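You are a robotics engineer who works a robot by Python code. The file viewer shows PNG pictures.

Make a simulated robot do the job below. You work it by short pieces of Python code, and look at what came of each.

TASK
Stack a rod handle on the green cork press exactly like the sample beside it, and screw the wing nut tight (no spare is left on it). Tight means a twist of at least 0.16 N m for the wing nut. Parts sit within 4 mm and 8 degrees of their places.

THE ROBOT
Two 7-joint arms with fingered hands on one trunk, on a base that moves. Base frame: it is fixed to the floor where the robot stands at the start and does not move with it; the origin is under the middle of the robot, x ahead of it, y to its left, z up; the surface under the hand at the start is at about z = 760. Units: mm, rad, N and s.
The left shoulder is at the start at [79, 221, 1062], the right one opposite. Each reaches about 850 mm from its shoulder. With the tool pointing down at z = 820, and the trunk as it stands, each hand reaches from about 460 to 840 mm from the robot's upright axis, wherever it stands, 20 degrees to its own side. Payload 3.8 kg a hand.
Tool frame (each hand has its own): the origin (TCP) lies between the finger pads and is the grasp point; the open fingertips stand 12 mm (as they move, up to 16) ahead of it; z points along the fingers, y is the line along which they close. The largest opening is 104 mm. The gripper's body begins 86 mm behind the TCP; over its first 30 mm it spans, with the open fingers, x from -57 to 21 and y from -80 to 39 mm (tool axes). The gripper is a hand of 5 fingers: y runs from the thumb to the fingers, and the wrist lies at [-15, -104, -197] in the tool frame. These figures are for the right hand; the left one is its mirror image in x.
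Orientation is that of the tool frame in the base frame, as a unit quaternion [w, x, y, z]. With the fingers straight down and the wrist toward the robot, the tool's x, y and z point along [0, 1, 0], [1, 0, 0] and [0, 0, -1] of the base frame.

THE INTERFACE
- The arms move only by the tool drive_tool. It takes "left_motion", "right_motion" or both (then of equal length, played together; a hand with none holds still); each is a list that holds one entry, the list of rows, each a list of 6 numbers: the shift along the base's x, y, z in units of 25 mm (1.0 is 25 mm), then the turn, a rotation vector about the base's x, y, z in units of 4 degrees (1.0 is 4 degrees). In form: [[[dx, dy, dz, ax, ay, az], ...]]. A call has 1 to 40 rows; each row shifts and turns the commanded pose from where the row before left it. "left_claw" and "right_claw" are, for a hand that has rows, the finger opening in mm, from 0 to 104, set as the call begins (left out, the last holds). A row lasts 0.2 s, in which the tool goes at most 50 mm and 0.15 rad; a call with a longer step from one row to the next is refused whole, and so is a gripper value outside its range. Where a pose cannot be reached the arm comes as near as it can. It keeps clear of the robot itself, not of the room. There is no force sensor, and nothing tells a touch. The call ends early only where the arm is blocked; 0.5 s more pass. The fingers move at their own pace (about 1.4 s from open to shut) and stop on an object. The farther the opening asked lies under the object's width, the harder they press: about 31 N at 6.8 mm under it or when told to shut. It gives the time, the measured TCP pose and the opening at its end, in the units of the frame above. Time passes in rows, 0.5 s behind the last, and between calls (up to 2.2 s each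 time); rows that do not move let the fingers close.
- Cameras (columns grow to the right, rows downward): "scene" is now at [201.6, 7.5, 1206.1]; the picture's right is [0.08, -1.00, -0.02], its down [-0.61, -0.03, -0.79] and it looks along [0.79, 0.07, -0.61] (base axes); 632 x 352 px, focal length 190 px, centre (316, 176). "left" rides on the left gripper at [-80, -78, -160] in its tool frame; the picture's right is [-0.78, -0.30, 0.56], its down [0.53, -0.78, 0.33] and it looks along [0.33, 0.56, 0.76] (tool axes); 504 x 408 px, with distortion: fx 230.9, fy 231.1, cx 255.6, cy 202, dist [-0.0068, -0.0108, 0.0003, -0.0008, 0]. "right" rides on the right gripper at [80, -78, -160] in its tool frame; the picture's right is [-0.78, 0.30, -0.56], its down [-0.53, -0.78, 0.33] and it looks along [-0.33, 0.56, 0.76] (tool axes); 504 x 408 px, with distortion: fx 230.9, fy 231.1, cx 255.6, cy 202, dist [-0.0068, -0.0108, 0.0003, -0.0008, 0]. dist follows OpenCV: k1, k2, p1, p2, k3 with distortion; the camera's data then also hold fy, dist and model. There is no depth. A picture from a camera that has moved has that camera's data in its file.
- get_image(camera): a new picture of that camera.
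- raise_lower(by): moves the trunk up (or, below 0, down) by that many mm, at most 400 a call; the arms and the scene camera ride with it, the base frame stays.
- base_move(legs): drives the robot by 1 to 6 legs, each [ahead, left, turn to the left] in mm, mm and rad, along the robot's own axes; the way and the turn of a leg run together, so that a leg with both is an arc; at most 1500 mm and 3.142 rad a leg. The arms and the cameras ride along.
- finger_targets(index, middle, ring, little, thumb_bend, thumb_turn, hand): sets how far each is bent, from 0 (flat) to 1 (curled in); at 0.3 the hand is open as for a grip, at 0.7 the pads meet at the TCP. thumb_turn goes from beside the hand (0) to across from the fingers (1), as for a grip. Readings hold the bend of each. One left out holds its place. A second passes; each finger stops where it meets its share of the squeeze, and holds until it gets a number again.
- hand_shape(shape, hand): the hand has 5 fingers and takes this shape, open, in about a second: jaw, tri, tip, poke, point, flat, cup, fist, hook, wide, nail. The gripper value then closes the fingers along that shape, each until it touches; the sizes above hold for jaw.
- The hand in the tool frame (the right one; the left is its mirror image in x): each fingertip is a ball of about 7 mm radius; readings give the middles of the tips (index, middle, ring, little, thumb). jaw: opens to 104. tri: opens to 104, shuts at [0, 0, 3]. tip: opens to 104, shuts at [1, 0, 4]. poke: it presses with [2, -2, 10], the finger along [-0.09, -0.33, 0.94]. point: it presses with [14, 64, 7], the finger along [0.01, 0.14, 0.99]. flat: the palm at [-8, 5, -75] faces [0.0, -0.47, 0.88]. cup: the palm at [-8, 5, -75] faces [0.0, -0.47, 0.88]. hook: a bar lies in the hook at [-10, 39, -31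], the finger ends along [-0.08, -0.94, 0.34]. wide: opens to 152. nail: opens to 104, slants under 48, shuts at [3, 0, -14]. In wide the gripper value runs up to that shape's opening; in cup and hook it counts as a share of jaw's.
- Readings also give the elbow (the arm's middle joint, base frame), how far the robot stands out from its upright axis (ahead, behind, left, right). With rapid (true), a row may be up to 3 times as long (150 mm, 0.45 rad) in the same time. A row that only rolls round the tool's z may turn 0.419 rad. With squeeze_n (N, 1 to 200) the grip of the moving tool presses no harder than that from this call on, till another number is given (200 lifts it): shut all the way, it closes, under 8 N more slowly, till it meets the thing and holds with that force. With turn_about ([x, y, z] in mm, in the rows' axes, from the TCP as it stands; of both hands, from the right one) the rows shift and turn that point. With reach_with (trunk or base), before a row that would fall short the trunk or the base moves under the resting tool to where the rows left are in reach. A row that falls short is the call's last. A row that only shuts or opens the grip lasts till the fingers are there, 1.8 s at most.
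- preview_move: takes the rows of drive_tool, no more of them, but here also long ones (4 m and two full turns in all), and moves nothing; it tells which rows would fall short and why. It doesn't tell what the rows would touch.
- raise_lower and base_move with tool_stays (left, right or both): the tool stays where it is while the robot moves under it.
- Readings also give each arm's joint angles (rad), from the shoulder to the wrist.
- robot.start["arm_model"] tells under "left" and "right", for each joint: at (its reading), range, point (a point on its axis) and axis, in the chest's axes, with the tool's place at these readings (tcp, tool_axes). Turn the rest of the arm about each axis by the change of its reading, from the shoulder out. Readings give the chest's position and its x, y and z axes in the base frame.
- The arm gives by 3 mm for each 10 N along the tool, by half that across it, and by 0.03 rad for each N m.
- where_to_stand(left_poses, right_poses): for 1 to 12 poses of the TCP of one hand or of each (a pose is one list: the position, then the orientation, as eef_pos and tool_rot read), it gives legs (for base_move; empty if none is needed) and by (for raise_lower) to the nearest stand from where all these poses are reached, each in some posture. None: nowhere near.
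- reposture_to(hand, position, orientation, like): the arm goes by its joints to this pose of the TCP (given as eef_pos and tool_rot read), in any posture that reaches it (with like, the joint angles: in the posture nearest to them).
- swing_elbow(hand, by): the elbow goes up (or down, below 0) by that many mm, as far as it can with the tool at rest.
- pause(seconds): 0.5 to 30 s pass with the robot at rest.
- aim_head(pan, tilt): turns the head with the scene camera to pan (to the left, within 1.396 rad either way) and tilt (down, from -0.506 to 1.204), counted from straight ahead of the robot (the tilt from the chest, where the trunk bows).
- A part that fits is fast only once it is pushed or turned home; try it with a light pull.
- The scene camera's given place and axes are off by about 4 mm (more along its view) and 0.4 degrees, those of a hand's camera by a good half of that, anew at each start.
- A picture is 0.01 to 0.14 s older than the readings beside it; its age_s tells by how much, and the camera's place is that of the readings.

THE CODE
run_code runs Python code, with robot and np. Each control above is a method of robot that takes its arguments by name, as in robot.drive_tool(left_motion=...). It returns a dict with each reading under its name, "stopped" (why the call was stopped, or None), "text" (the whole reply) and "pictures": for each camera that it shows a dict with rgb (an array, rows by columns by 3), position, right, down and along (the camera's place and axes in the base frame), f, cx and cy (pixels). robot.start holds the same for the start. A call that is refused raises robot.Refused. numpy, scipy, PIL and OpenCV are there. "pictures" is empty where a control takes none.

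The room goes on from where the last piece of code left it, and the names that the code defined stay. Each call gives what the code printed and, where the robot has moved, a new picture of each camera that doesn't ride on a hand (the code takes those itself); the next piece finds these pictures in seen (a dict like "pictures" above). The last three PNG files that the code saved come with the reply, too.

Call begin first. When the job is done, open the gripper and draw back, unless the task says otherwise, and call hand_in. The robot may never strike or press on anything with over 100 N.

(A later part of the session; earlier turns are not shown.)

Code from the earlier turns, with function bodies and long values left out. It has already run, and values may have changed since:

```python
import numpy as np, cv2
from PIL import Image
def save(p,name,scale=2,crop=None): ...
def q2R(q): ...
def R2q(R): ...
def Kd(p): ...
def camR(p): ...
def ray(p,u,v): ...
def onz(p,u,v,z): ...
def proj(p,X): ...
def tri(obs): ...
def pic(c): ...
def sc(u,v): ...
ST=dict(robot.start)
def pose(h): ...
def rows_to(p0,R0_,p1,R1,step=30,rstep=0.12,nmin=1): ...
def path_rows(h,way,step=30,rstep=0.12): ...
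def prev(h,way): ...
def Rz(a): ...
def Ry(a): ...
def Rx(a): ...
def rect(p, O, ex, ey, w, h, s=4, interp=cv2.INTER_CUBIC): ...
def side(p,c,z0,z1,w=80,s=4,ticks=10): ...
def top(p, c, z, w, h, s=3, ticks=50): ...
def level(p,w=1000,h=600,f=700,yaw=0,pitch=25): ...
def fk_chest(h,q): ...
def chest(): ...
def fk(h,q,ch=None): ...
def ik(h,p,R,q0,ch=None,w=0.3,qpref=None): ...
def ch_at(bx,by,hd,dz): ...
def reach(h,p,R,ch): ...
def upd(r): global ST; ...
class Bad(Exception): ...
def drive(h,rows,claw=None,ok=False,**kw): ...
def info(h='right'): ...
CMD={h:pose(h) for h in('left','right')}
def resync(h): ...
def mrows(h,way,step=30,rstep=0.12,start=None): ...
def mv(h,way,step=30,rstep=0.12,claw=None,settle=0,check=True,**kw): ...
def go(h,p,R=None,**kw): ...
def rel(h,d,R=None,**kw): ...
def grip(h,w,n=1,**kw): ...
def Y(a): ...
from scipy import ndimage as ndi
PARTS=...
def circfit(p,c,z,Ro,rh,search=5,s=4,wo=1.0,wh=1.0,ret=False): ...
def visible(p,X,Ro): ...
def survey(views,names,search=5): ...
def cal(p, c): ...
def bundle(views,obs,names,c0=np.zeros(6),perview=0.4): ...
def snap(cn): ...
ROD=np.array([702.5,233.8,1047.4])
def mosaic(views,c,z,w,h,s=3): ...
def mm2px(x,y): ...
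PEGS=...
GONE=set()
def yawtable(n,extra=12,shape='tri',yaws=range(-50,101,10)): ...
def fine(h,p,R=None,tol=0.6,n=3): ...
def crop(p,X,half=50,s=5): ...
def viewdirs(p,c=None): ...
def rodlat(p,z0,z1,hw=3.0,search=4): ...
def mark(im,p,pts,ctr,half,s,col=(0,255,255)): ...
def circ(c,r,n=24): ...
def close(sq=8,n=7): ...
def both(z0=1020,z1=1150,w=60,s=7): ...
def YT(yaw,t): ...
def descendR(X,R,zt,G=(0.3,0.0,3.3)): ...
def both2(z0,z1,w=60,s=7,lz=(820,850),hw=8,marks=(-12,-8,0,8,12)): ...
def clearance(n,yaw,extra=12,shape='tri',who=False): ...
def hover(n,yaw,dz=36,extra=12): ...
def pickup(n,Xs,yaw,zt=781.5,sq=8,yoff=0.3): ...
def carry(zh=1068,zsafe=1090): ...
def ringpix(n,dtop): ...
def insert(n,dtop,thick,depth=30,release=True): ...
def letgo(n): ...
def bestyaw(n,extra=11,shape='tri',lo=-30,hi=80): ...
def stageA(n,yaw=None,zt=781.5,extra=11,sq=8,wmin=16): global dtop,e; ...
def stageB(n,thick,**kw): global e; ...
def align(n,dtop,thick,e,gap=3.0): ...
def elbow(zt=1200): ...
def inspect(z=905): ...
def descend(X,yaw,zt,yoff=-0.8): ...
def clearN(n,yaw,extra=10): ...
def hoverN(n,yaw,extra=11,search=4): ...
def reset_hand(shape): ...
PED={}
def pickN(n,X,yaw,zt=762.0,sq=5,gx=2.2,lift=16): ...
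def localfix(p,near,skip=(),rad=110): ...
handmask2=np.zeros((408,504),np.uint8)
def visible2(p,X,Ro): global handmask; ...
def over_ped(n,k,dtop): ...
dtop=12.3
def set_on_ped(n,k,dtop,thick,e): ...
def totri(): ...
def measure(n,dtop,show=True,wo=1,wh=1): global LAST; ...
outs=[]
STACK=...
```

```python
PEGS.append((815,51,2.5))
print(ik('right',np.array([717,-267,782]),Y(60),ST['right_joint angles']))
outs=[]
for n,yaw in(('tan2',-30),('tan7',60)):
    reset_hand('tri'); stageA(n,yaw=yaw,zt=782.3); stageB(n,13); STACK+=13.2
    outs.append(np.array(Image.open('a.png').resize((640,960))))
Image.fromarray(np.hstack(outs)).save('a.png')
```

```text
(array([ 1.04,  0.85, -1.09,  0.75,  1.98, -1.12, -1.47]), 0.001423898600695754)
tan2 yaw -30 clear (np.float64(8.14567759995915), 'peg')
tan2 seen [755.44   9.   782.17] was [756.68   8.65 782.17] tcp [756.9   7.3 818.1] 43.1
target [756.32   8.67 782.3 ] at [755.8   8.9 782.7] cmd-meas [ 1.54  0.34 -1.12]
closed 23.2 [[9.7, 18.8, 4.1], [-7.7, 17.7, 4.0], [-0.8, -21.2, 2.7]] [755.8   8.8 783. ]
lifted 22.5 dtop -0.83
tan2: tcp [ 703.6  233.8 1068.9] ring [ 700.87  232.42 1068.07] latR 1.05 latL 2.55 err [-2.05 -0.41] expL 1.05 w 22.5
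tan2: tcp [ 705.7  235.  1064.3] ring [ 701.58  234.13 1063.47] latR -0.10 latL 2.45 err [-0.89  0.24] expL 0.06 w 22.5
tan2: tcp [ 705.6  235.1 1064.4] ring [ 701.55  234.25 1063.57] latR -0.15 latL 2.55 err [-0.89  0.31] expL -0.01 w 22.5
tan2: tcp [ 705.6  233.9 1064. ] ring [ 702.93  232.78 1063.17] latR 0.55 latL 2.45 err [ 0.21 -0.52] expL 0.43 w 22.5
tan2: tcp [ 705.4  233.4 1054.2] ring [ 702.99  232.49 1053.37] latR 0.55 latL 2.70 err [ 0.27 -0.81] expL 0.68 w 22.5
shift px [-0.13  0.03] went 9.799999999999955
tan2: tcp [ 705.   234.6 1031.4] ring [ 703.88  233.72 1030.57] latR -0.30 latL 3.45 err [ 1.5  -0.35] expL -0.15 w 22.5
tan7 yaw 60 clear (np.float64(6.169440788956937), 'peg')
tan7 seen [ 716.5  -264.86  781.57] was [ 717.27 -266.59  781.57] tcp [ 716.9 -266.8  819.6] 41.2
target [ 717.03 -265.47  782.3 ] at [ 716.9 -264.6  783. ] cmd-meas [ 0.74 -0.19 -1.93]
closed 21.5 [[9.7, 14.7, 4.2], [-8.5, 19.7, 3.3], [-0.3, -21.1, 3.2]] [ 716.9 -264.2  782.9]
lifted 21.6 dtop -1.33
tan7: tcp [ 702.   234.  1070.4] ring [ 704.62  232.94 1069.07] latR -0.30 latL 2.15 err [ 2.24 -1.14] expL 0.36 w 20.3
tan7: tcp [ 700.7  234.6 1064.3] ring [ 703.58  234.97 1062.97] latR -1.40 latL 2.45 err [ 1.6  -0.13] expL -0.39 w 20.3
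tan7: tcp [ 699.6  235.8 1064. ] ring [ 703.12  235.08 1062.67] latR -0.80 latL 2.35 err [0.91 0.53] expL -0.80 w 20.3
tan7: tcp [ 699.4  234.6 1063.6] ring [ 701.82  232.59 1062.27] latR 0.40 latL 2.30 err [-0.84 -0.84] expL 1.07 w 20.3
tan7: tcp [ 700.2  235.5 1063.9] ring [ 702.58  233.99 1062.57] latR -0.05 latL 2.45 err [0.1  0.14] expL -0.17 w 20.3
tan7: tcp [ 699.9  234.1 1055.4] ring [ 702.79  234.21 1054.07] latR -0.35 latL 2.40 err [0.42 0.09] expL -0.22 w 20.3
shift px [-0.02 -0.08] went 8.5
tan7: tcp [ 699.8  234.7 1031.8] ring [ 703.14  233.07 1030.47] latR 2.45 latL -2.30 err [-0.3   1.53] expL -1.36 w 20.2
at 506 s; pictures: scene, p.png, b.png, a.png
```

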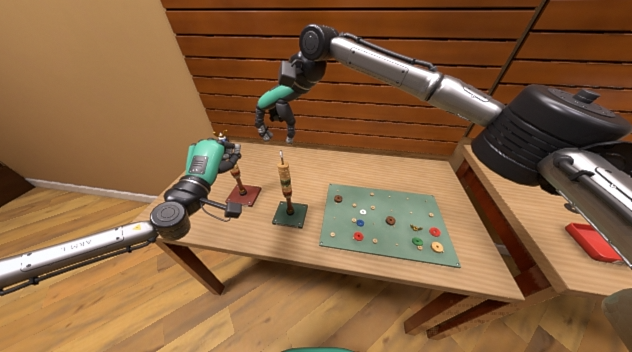

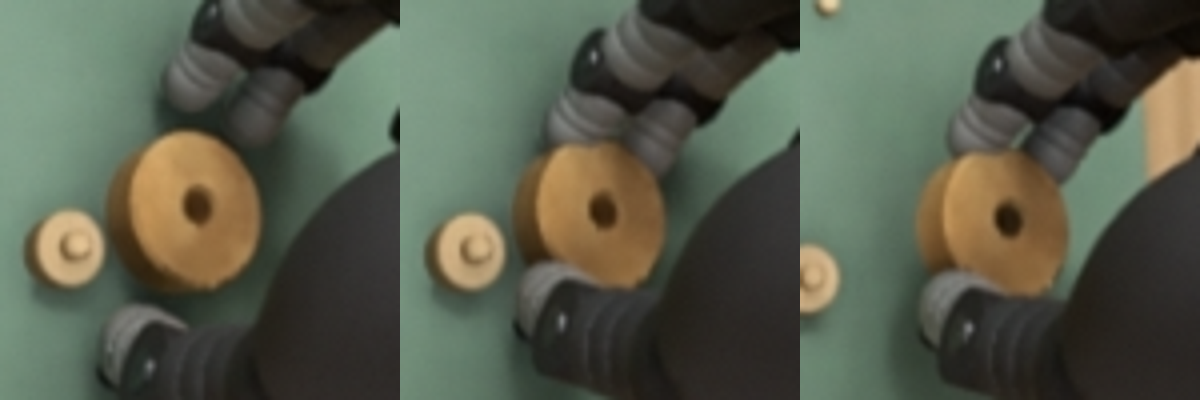

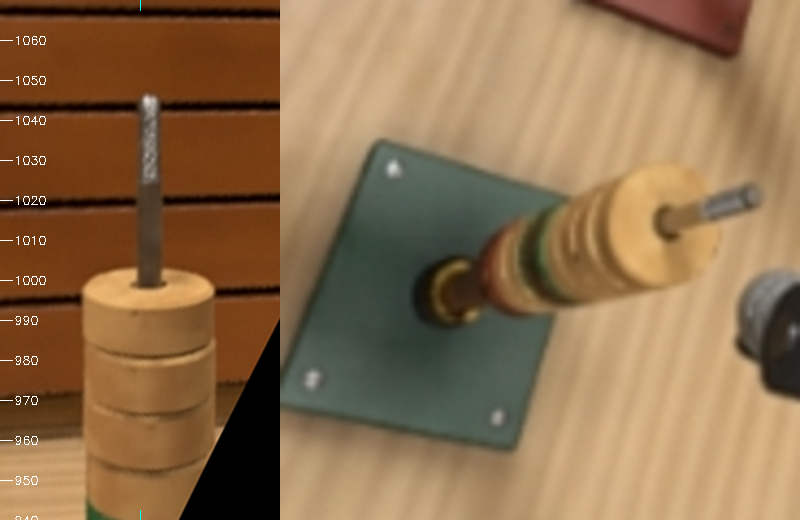

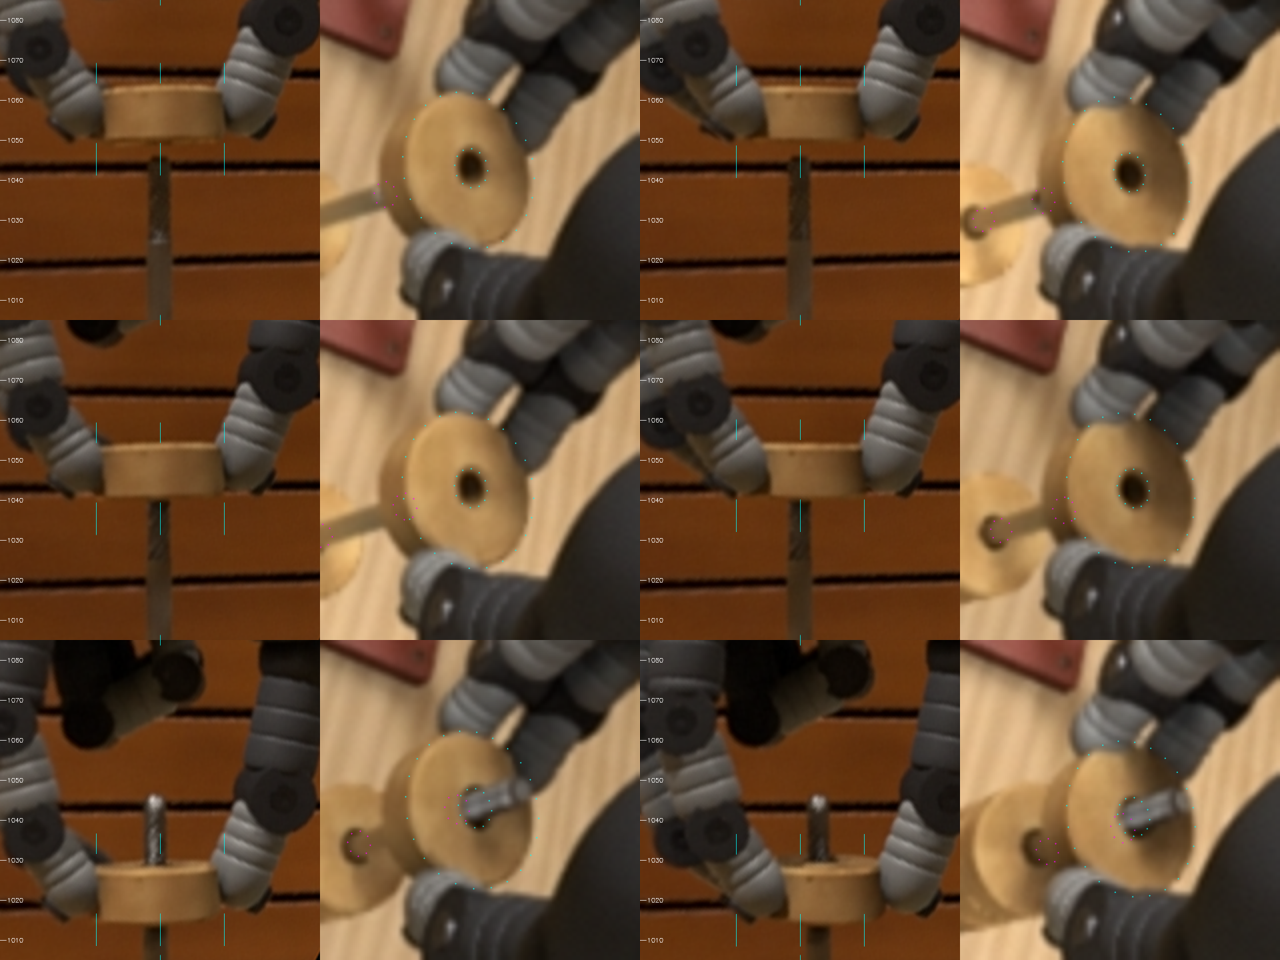

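```python
STACK=1002.
def pedtable(n,k):
    old=list(PEGS); PEGS[:]=[q for q in PEGS if np.hypot(q[0]-PED[k][0],q[1]-PED[k][1])>5]
    PARTS['tmp']=[*PED[k][:2],782.3,PARTS[n][3],4]; GONE.add(n)
    print(k,'nail',' '.join(f'{a}:{clearN("tmp",a)[0]:.0f}' for a in range(-70,101,10))); print('  tri',yawtable('tmp',11,'tri',range(-70,101,10)))
    GONE.discard(n); del PARTS['tmp']; PEGS[:]=old
PED['e']=np.array([590.6,-47.8,776.8])
for n in('red1','red3','blue','white'): print(n,' '.join(f'{a}:{clearN(n,a)[0]:.0f}' for a in range(-70,101,10)))
pedtable('red1','e'); pedtable('red1','f')
reset_hand('nail')
mv('right',[((680,70,1085),Y(55)),((620,-40,860),Y(30)),((615,-35,815),Y(30),20)],step=45,settle=2,claw=42)
p=snap('right'); d=localfix(p,PED['e'],skip=('e',)); X,_=circfit(p,PED['e'][:2],776.8,7,2,3,wh=0); print(X[:2]-d)
Image.fromarray(top(p,(630,-20),776,200,160,4,20)).save('a.png')
```

```text
red1 -70:-7 -60:-5 -50:-2 -40:-0 -30:-9 -20:-18 -10:-15 0:-7 10:-7 20:1 30:10 40:12 50:4 60:-5 70:-14 80:-8 90:-3 100:-6
red3 -70:2 -60:1 -50:4 -40:-5 -30:-14 -20:-22 -10:-15 0:-6 10:3 20:12 30:16 40:9 50:-0 60:-10 70:-18 80:-21 90:-14 100:-4
blue -70:1 -60:4 -50:4 -40:-4 -30:-12 -20:-20 -10:-18 0:-10 10:-1 20:0 30:-3 40:-6 50:-10 60:-14 70:-14 80:-10 90:-10 100:-3
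white -70:-11 -60:-13 -50:-10 -40:-8 -30:-14 -20:-20 -10:-12 0:-3 10:4 20:-0 30:-7 40:-14 50:-10 60:-4 70:3 80:9 90:4 100:-4
e nail -70:22 -60:28 -50:24 -40:24 -30:14 -20:7 -10:3 0:6 10:8 20:3 30:2 40:6 50:13 60:14 70:6 80:3 90:6 100:14
  tri -70:28 -60:31 -50:32 -40:29 -30:27 -20:27 -10:29 0:27 10:26 20:26 30:27 40:26 50:26 60:28 70:26 80:25 90:26 100:27
f nail -70:23 -60:26 -50:26 -40:22 -30:13 -20:5 -10:1 0:5 10:13 20:22 30:32 40:31 50:22 60:13 70:5 80:2 90:6 100:14
  tri -70:28 -60:31 -50:30 -40:27 -30:26 -20:26 -10:28 0:26 10:26 20:27 30:30 40:34 50:31 60:27 70:25 80:24 90:25 100:28
 refs []
[590.34 -47.19]
at 511 s; pictures: scene, a.png
```

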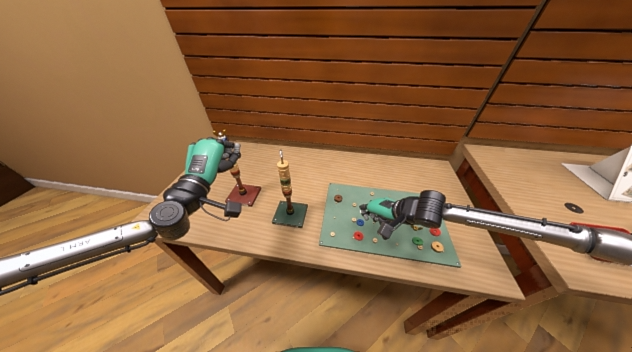

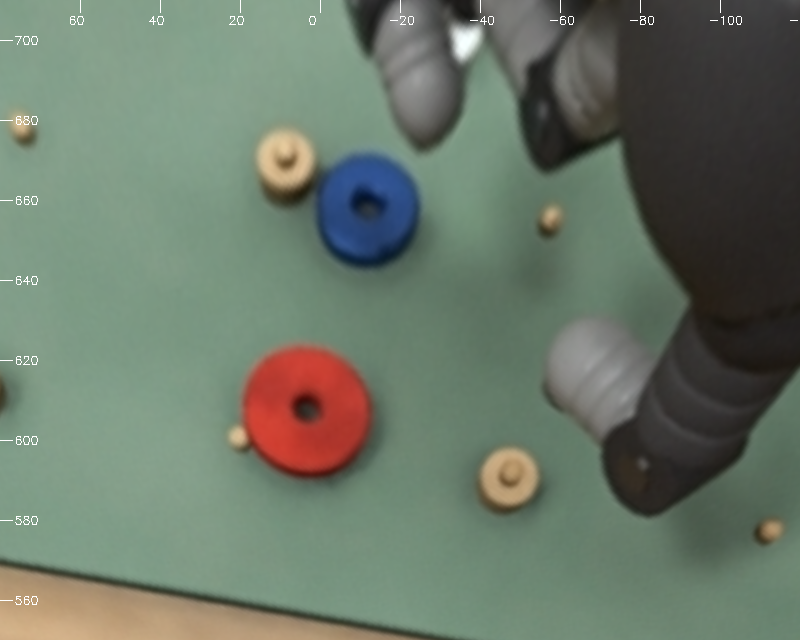

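```python
PED['e'][:2]=[590.4,-47.8]
handmask2[:]=0
cv2.fillPoly(handmask2,[np.array([(262,180),(315,145),(380,165),(504,250),(504,408),(395,408),(345,320),(245,345),(235,320),(238,262),(262,250)])],1)
def to_ped(n,k,yaw,yaw2,thick,zt=762.0,sq=5,gx=2.6):
    global dtop
    p,Xs=hoverN(n,yaw,extra=10); Xs[:2]-=localfix(p,Xs,skip=(n,))*0.5
    dtop=pickN(n,Xs,yaw,zt=zt,sq=sq,gx=gx)
    if ST['right_width']<2*PARTS[n][3]-9: raise Bad('lost')
    dtop=thick+6.0
    R=Y(yaw2); T=np.array([*PED[k][:2],0])-R@[2.8,-1,0]+(CMD['right'][0]-pose('right')[0])*.7
    go('right',(T[0],T[1],CMD['right'][0][2]),R,step=15,settle=2)
    e,im,C=over_ped(n,k,dtop); Image.fromarray(im).save('a.png')
    if ST['right_width']<2*PARTS[n][3]-9 or np.linalg.norm(e)>4.5: raise Bad('lost/large')
    set_on_ped(n,k,dtop,thick,e)
to_ped('red1','e',38,52,6.5)
```

```text
red1 seen [609.68   3.24 777.24] was [607.29   2.62 777.24] tcp [604.6   2.4 790.8] 42.2
 refs [[2.6, 1.4]]
target [610.21   0.68 762.  ] at [610.    0.9 763.1] cmd-meas [ 1.9  -0.32 -3.43]
closed 27.1 [[2.1, 19.7, -13.6], [1.9, -22.0, -14.7]] [609.8   0.9 762.7]
lifted 26.4 dtop 14.544580055792949
 refs []
ring [591.94 -45.48 791.5 ] fix [0. 0.] err [1.54 2.32] w 26.4
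 refs []
ring [588.58 -47.94 789.5 ] fix [0. 0.] err [-1.82 -0.14] w 26.4
 refs []
ring [590.32 -47.49 789.1 ] fix [0. 0.] err [-0.08  0.31] w 26.4
 refs []
ring [592.72 -49.3  781.9 ] fix [0. 0.] err [ 2.32 -1.5 ] w 26.4
 refs []
now at [590.73 -48.46 782.8 ] rel ped [ 0.33 -0.66]
at 524 s; pictures: scene, p.png, a.png
```

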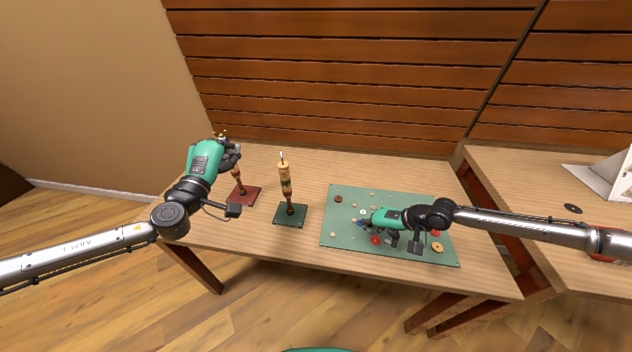

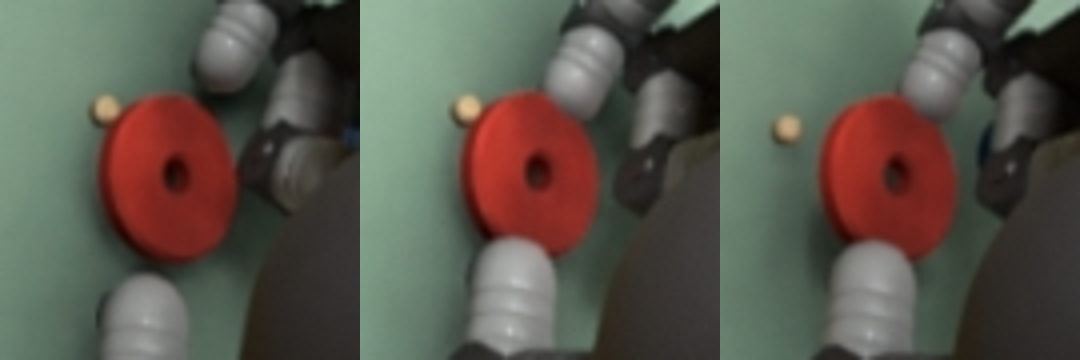

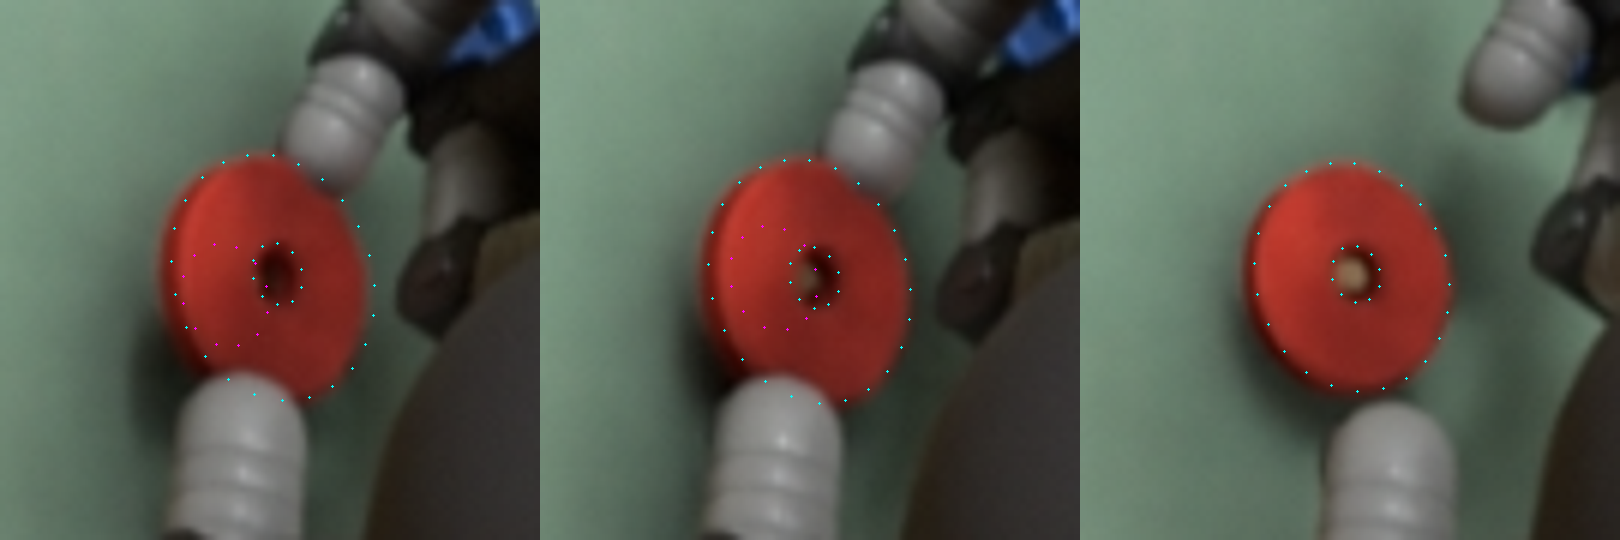

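```python
totri(); PARTS['red1'][2]=782.6
stageA('red1',yaw=35,zt=783.0); PEGS.append((*PED['e'][:2],7))
stageB('red1',6.5,depth=28); STACK=1008.7
Image.open('a.png').resize((640,960)).save('a.png')
```

```text
red1 yaw 35 clear (np.float64(26.41866109187078), 'blue')
red1 seen [590.86 -47.47 782.6 ] was [590.73 -48.46 782.6 ] tcp [588.5 -50.  821.7] 42.7
target [591.04 -47.79 783.  ] at [592.7 -47.1 783.3] cmd-meas [ 0.35 -0.7  -2.6 ]
closed 24.1 [[7.9, 18.8, 3.6], [-8.5, 18.1, 4.3], [-0.5, -21.0, 2.6]] [592.4 -47.2 783.3]
lifted 24.0 dtop -0.7
red1: tcp [ 701.8  235.3 1070.3] ring [ 699.43  235.68 1069.6 ] latR -0.95 latL 2.15 err [-2.71  0.99] expL -0.06 w 24.6
red1: tcp [ 703.7  233.2 1058.1] ring [ 701.86  231.83 1057.4 ] latR 1.20 latL 2.55 err [-1.13 -0.87] expL 1.19 w 23.5
red1: tcp [ 704.   233.2 1057.8] ring [ 702.16  231.94 1057.1 ] latR 1.05 latL 2.45 err [-0.77 -0.9 ] expL 1.10 w 23.5
red1: tcp [ 705.9  234.1 1057.3] ring [ 704.99  234.16 1056.6 ] latR 1.05 latL 2.65 err [2.07 1.33] expL -1.92 w 23.6
red1: tcp [ 703.3  233.7 1057.2] ring [ 703.57  234.39 1056.5 ] latR 0.95 latL 2.50 err [0.7  1.46] expL -1.61 w 24.4
red1: tcp [ 703.2  232.5 1057.7] ring [ 702.76  232.25 1057.  ] latR 1.20 latL 2.55 err [-0.22 -0.45] expL 0.50 w 24.4
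red1: tcp [ 704.   233.6 1048.4] ring [ 701.38  231.73 1047.7 ] latR 1.05 latL 2.55 err [-1.55 -1.12] expL 1.55 w 24.4
shift px [-1.28  0.19] went 9.299999999999955
red1: tcp [ 704.3  232.8 1026.5] ring [ 701.18  233.42 1025.8 ] latR -1.45 latL 1.10 err [-0.75 -1.71] expL 1.86 w 24.4
at 550 s; pictures: scene, p.png, b.png, a.png
```

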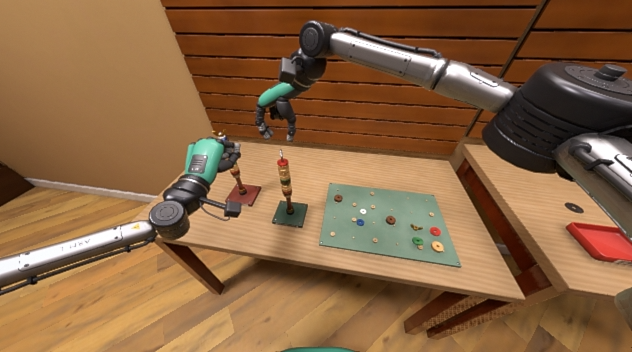

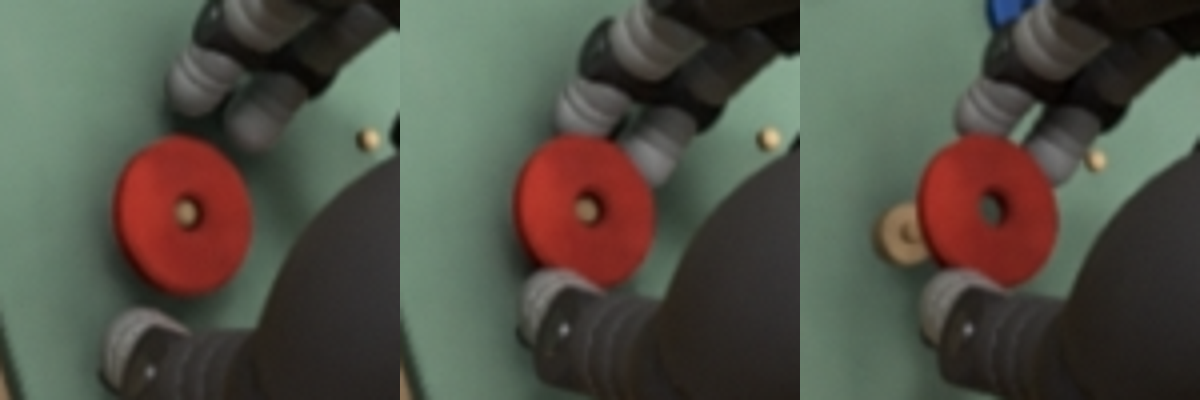

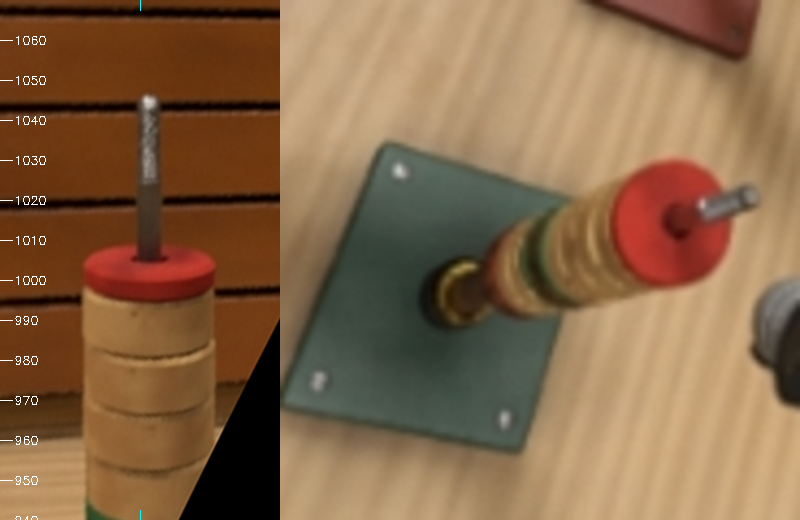

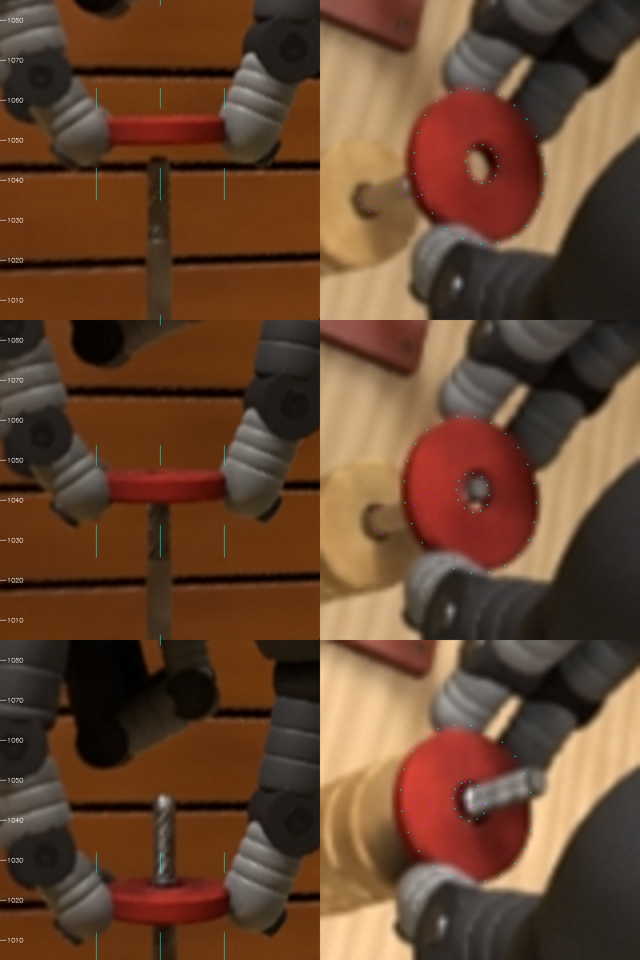

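```python
def stackref():
    # top ring centre relative to rod tip, both from one right-camera picture
    p=snap('right'); T,_=circfit(p,ROD[:2],ROD[2],2.2,2,2.5,wh=0); C,_=circfit(p,ROD[:2],STACK,TOPR,4,3,wh=0)
    im=crop(p,ROD-[0,0,15],40,8); mark(im,p,np.vstack([circ(T,2.2,8),circ(C,TOPR)]),ROD-[0,0,15],40,8); Image.fromarray(im).save('b.png')
    print('tip',T,'top',C); return C[:2]-T[:2]
TOPR=16; SOFF=stackref(); print(SOFF)
reset_hand('tri'); stageA('brown4',zt=782.3)
```

```text
tip [ 700.06  231.43 1047.4 ] top [ 700.87  232.42 1008.7 ]
[0.82 1.  ]
elbow [465.4, -197.0, 1199.9] [1.656, 0.49, -1.286, 1.461, 1.695, -1.227, -0.264] [ 691.9  150.8 1092.3] [ 695.  150. 1090.]
brown4 yaw 65 clear (np.float64(8.083445925245833), 'peg')
brown4 seen [ 665.31 -117.71  781.16] was [ 665.2  -118.47  781.16] tcp [ 664.2 -118.4  820. ] 42.9
target [ 665.38 -117.82  782.3 ] at [ 665.3 -118.3  781.8] cmd-meas [ 1.01 -0.17 -1.67]
closed 25.4 [[8.7, 19.1, 4.4], [-8.8, 19.6, 3.3], [-0.5, -21.2, 2.4]] [ 665.3 -118.5  781.8]
lifted 25.4 dtop -0.64
brown4: tcp [ 702.8  233.8 1070.4] ring [ 703.81  232.25 1069.76] latR 2.30 latL 1.95 err [0.39 0.56] expL -0.65 w 24.5
at 566 s; pictures: scene, b.png, p.png, a.png
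```

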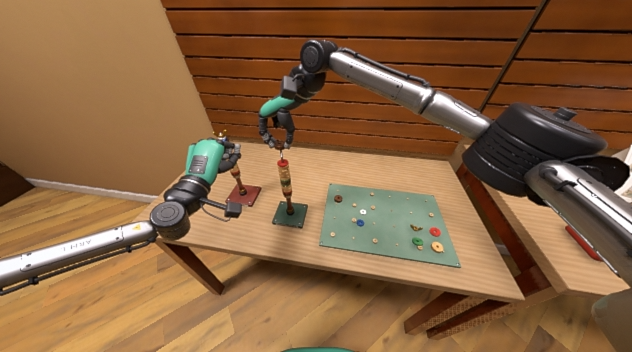

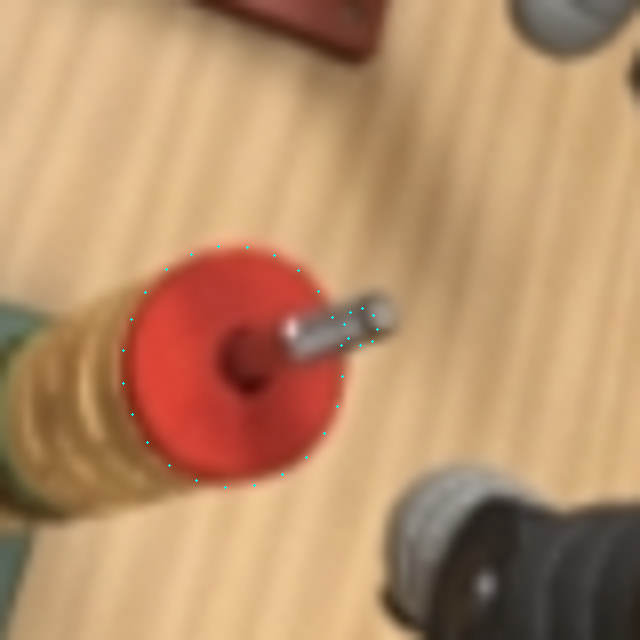

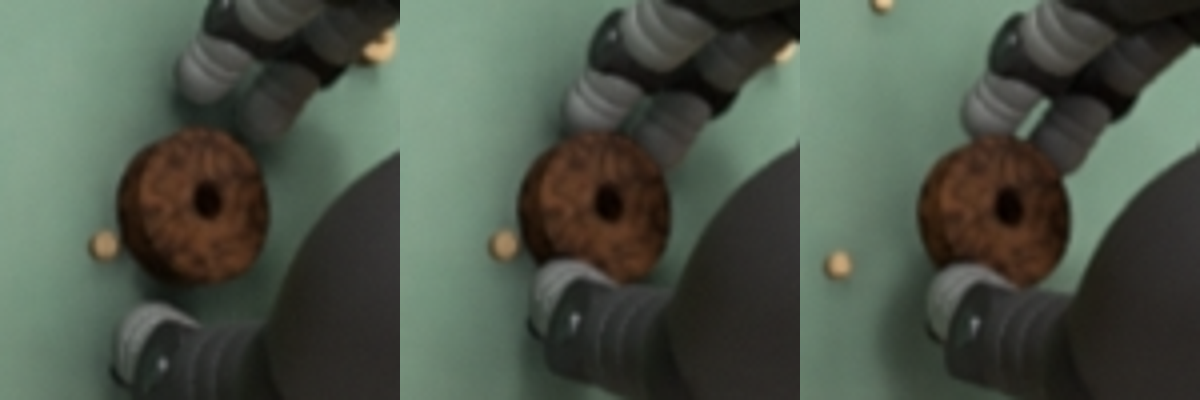

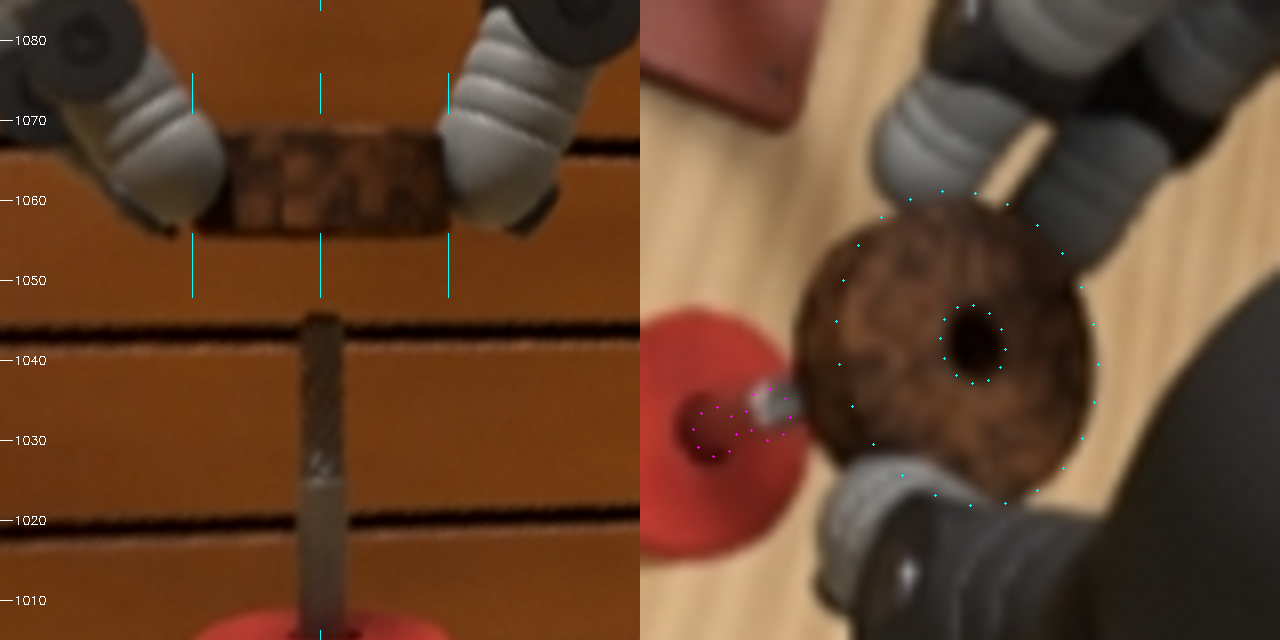

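```python
def rodlat(p,z0,z1,hw=3.0,search=4):
    d,ex=viewdirs(p); s=8; W=int(2*hw+18)
    im=rect(p,(ROD[0],ROD[1],(z0+z1)/2),ex,(0,0,1),W,z1-z0,s).astype(np.float32)
    g=ndi.gaussian_filter(np.sqrt(im+4),(4,2,0),order=(0,1,0)); prof=np.linalg.norm(np.median(g,axis=0),axis=1)
    xs=(np.arange(len(prof))+.5)/s-W/2; c=np.arange(-search,search,.05)
    sc_=np.sqrt(np.interp(c-hw,xs,prof)*np.interp(c+hw,xs,prof)); return c[np.argmax(sc_)]
REF=(1002,1010,16,0.0)
def measure(n,dtop,show=True,wo=1,wh=1):
    _,_,_,Ro,rh=PARTS[n]
    Rp=snap('right'); L=snap('left'); t=Rp['tcp']
    C,s_=circfit(Rp,t[:2],t[2]+dtop,Ro,rh,4,wo=wo,wh=wh)
    dR,eR=viewdirs(Rp); dL,eL=viewdirs(L)
    latR=rodlat(Rp,REF[0],REF[1],REF[2],3)-REF[3]; latL=rodlat(L,max(1012,STACK+3),max(1024,STACK+9),3 if STACK<1018 else 2.6)
    if abs(latL-2.3)>1: latL=2.3
    rod=ROD+eR*latR; e=(C-rod); e[2]=0
    print(f'{n}: tcp {t} ring {C} latR {latR:.2f} latL {latL:.2f} err {e[:2]} expL {e@eL:.2f} w {ST["right_width"]}')
    a=side(L,ROD+eL*latL,1005,1085,80,8)
    for dx in (-Ro,Ro,0): cv2.line(a,(int(320+dx*8),int((1085-C[2]+22)*8)),(int(320+dx*8),int((1085-C[2]+14)*8)),(0,255,255),1); cv2.line(a,(int(320+dx*8),int((1085-C[2]-6)*8)),(int(320+dx*8),int((1085-C[2]-1)*8)),(0,255,255),1)
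    c_=t-[0,0,12]; b=crop(Rp,c_,40,8); mark(b,Rp,np.vstack([circ(C,Ro),circ(C,rh,12)]),c_,40,8); mark(b,Rp,np.vstack([circ([rod[0],rod[1],1026],3,8),circ([rod[0],rod[1],STACK],TOPR,24)]),c_,40,8,(255,0,255))
    global LAST; LAST=(Rp,L,np.hstack([a,b]))
    if show: Image.fromarray(LAST[2]).save('a.png')
    return e
e=measure('brown4',dtop); e=align('brown4',dtop,13,e)
```

```text
brown4: tcp [ 702.8  233.8 1070.4] ring [ 703.82  232.28 1069.76] latR 1.70 latL 2.70 err [0.64 0.04] expL -0.24 w 24.5
brown4: tcp [ 703.1  234.1 1063.7] ring [ 702.33  233.24 1063.06] latR 0.75 latL 2.35 err [-0.46  0.13] expL 0.03 w 24.6
at 567 s; pictures: scene, a.png
```

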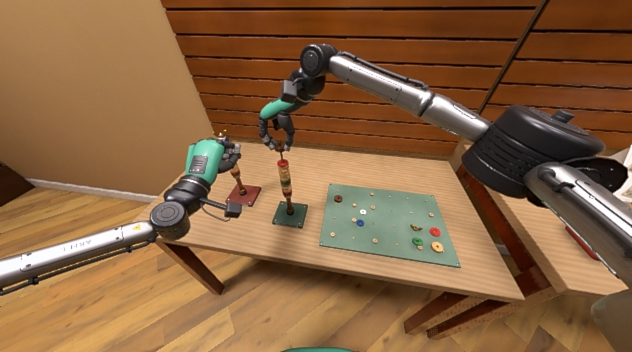

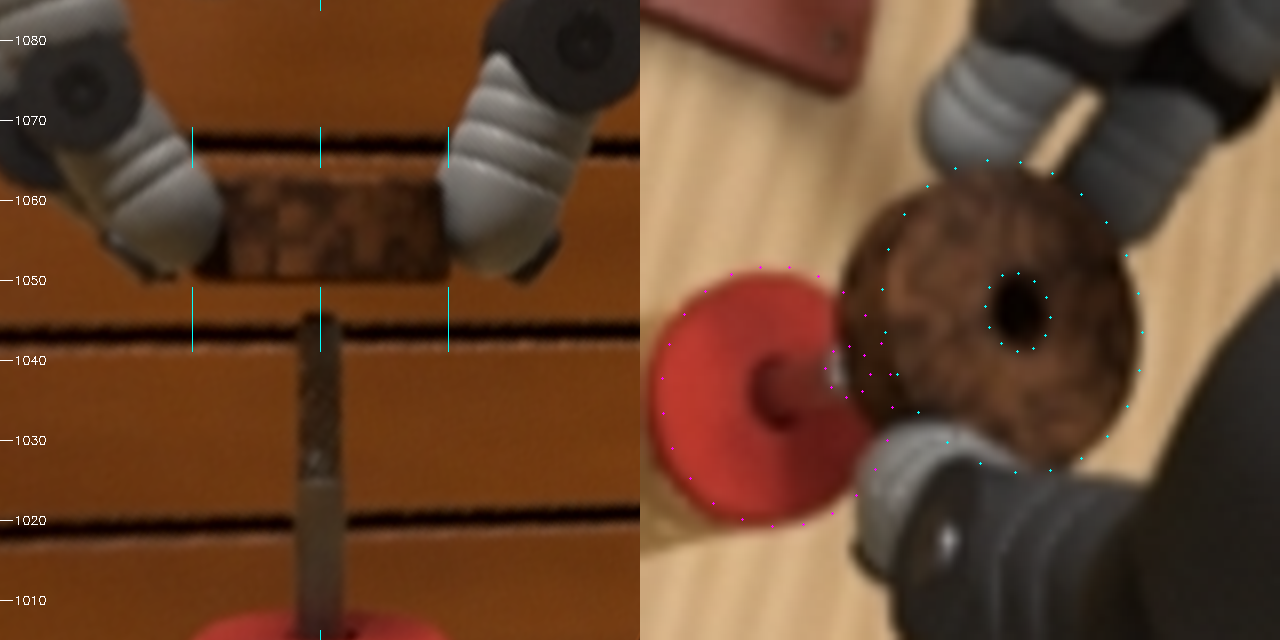

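```python
insert('brown4',dtop,13,depth=31); STACK=1022.
Image.open('a.png').resize((640,960)).save('a.png')
PARTS['blue'][3]=12.7
for n in('blue','white'): print(n,' '.join(f'{a}:{clearN(n,a)[0]:.0f}' for a in range(-70,101,10)))
for k in 'bec': pedtable('blue',k)
```

```text
brown4: tcp [ 703.   234.7 1054.6] ring [ 703.77  233.33 1053.96] latR 0.95 latL 2.30 err [0.9  0.41] expL -0.67 w 25.3
shift px [-0.02  0.19] went 9.100000000000136
brown4: tcp [ 701.5  234.2 1030.2] ring [ 702.82  234.44 1029.56] latR 0.85 latL 2.30 err [-0.01  1.42] expL -1.34 w 25.8
blue -70:1 -60:4 -50:4 -40:-4 -30:-12 -20:-18 -10:-10 0:-1 10:4 20:0 30:-3 40:-6 50:-10 60:-14 70:-14 80:-10 90:-10 100:-3
white -70:-11 -60:-13 -50:-10 -40:-8 -30:-14 -20:-20 -10:-12 0:-4 10:4 20:-0 30:-7 40:-14 50:-10 60:-4 70:3 80:9 90:4 100:-4
b nail -70:1 -60:-8 -50:-16 -40:-13 -30:-4 -20:4 -10:1 0:3 10:10 20:18 30:27 40:30 50:24 60:15 70:8 80:5 90:7 100:9
  tri -70:7 -60:7 -50:9 -40:8 -30:7 -20:7 -10:10 0:13 10:18 20:22 30:25 40:29 50:30 60:29 70:28 80:23 90:18 100:13
e nail -70:23 -60:32 -50:32 -40:24 -30:16 -20:9 -10:6 0:9 10:15 20:23 30:30 40:30 50:24 60:16 70:9 80:6 90:9 100:15
  tri -70:31 -60:33 -50:34 -40:31 -30:30 -20:31 -10:33 0:31 10:30 20:31 30:34 40:34 50:32 60:31 70:29 80:28 90:29 100:31
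c nail -70:-14 -60:-16 -50:-9 -40:-1 -30:5 -20:4 -10:1 0:4 10:10 20:18 30:27 40:24 50:20 60:12 70:5 80:2 90:0 100:-7
  tri -70:-3 -60:-4 -50:-1 -40:2 -30:7 -20:12 -10:17 0:21 10:25 20:24 30:21 40:17 50:14 60:10 70:6 80:2 90:-1 100:-2
at 573 s; pictures: scene, b.png, a.png
```

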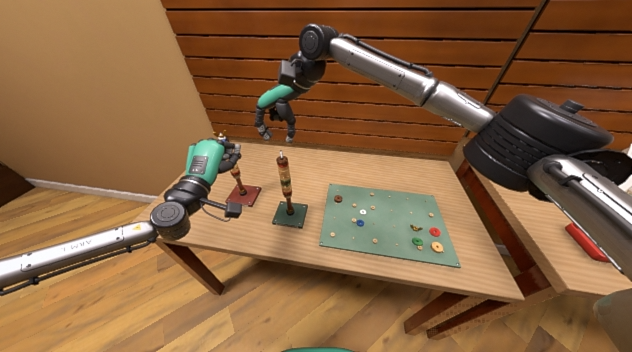

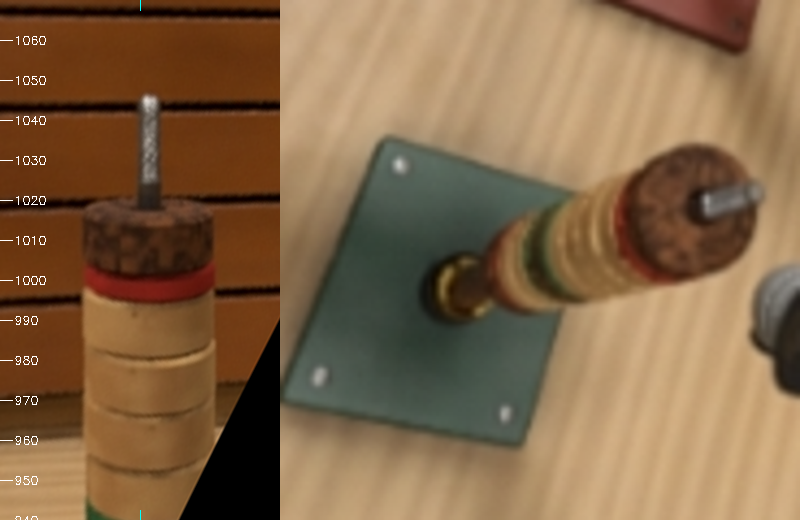

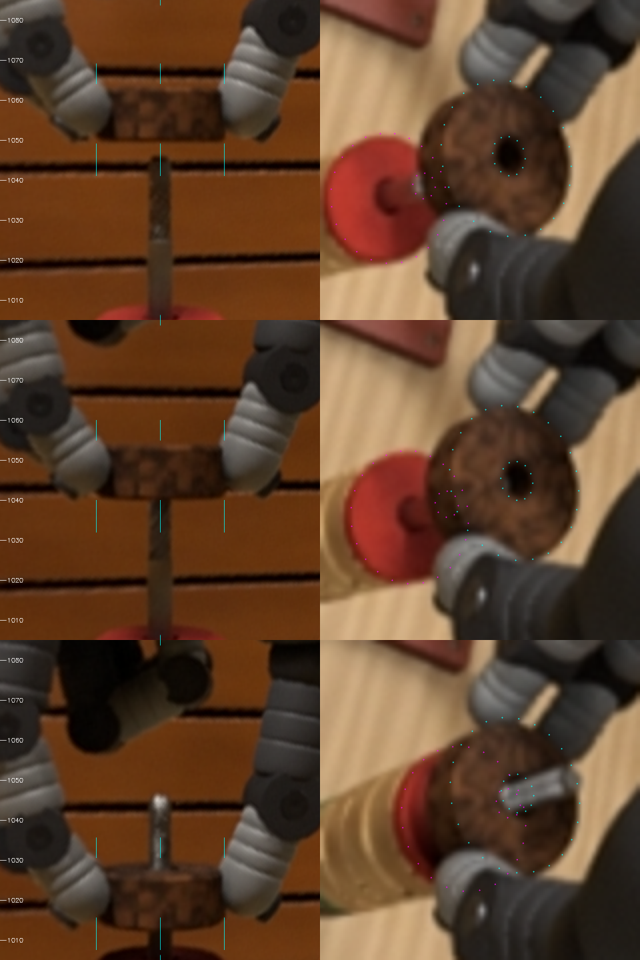

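```python
PEGS.append((665,-118,2.5)) if False else None
reset_hand('nail')
to_ped('blue','b',10,32,7.0)
```

```text
blue seen [656.67 -12.58 776.95] was [659.06 -12.85 776.95] tcp [658.2 -12.8 791. ] 35.8
 refs [[-1.5, -0.9], [-1.1, -0.6]]
target [658.06 -14.7  762.  ] at [658.5 -15.  762.9] cmd-meas [ 1.27 -0.1  -2.41]
closed 20.7 [[2.7, 16.9, -13.6], [2.5, -18.6, -15.0]] [658.  -15.1 763. ]
lifted 20.2 dtop 13.95020456907639
 refs [[0.7, -0.1]]
ring [667.8    8.53 792.7 ] fix [ 0.69 -0.1 ] err [-2.24  0.99] w 20.2
 refs [[-0.2, 0.1]]
ring [670.19   7.22 789.4 ] fix [-0.17  0.11] err [ 1.01 -0.53] w 20.2
 refs [[-0.1, -0.3]]
ring [669.62   7.36 783.7 ] fix [-0.07 -0.29] err [0.35 0.  ] w 20.2
 refs [[-0.3, -0.1], [-0.0, -0.6]]
now at [669.55   7.63 783.3 ] rel ped [0.35 0.37]
at 589 s; pictures: scene, p.png, a.png
```

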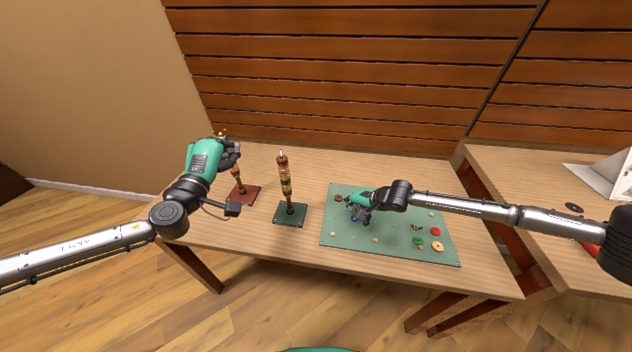

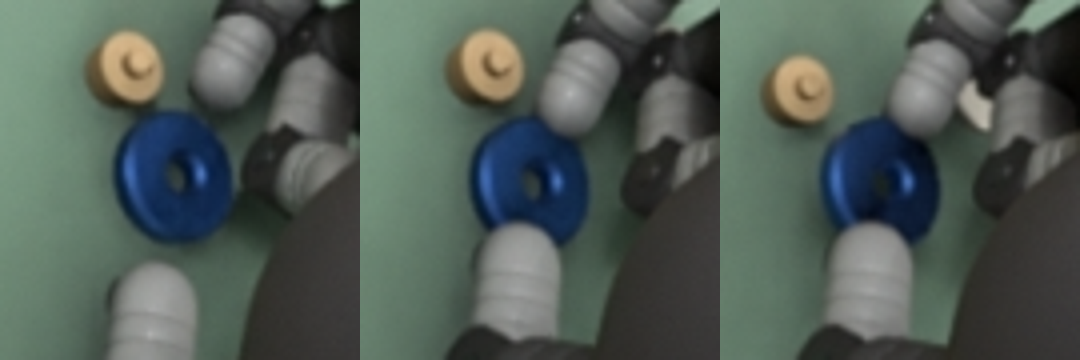

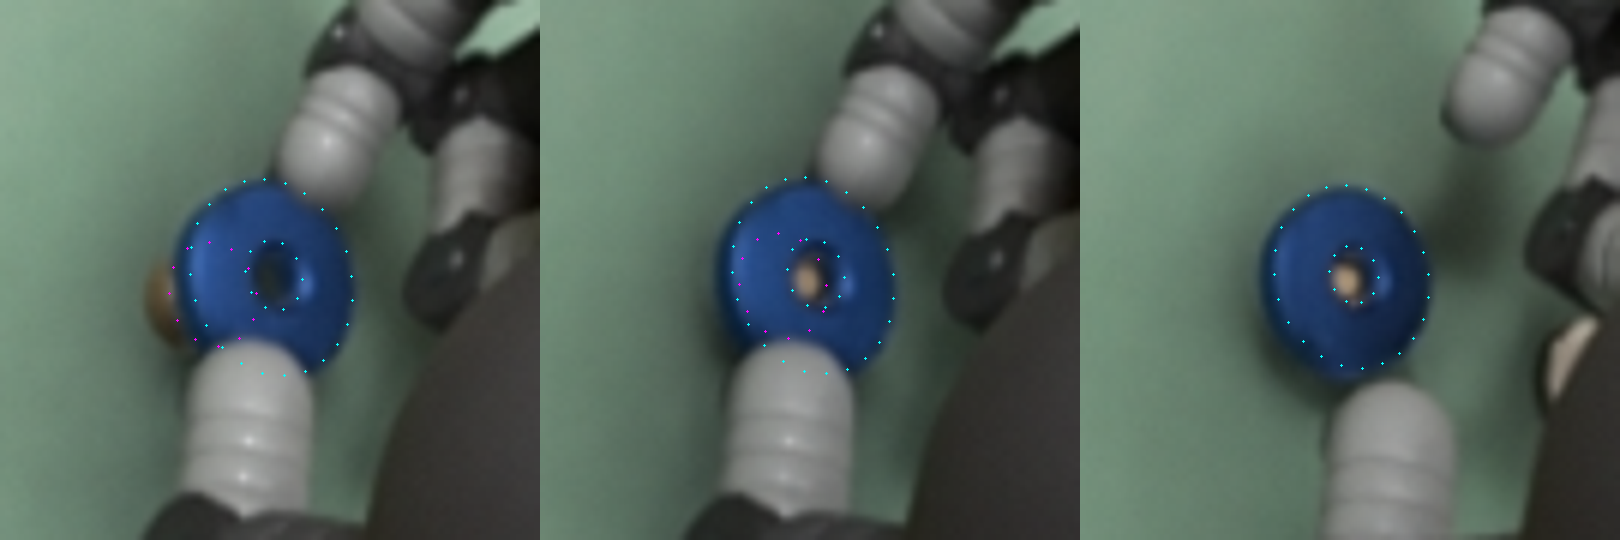

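```python
totri(); PARTS['blue'][2]=783.3
REF=(1000,1010,16,0.0)
stageA('blue',yaw=40,zt=783.3,wmin=12); PEGS.append((*PED['b'][:2],7))
e=align('blue',dtop,7,e)
```

```text
blue yaw 40 clear (np.float64(28.7839365293567), 'white')
blue seen [671.54   7.83 783.3 ] was [669.7    8.01 783.3 ] tcp [666.9   8.9 820.3] 35.9
target [670.85   8.12 783.3 ] at [672.    7.7 783.4] cmd-meas [ 0.49 -0.63 -1.49]
closed 17.7 [[8.0, 15.8, 3.7], [-9.3, 14.4, 3.2], [0.4, -18.1, 2.6]] [672.    7.5 783.4]
lifted 17.7 dtop -0.1
blue: tcp [ 703.2  233.9 1069. ] ring [ 701.94  234.   1068.9 ] latR 0.45 latL 2.45 err [-0.73  0.61] expL -0.34 w 14.9
blue: tcp [ 704.1  234.  1057.9] ring [ 700.53  232.82 1057.8 ] latR -0.10 latL 2.40 err [-1.93 -1.07] expL 1.64 w 17.3
blue: tcp [ 703.8  234.5 1057.2] ring [ 703.02  234.31 1057.1 ] latR 0.20 latL 2.35 err [0.45 0.7 ] expL -0.80 w 17.3
at 605 s; pictures: scene, p.png, a.png
```

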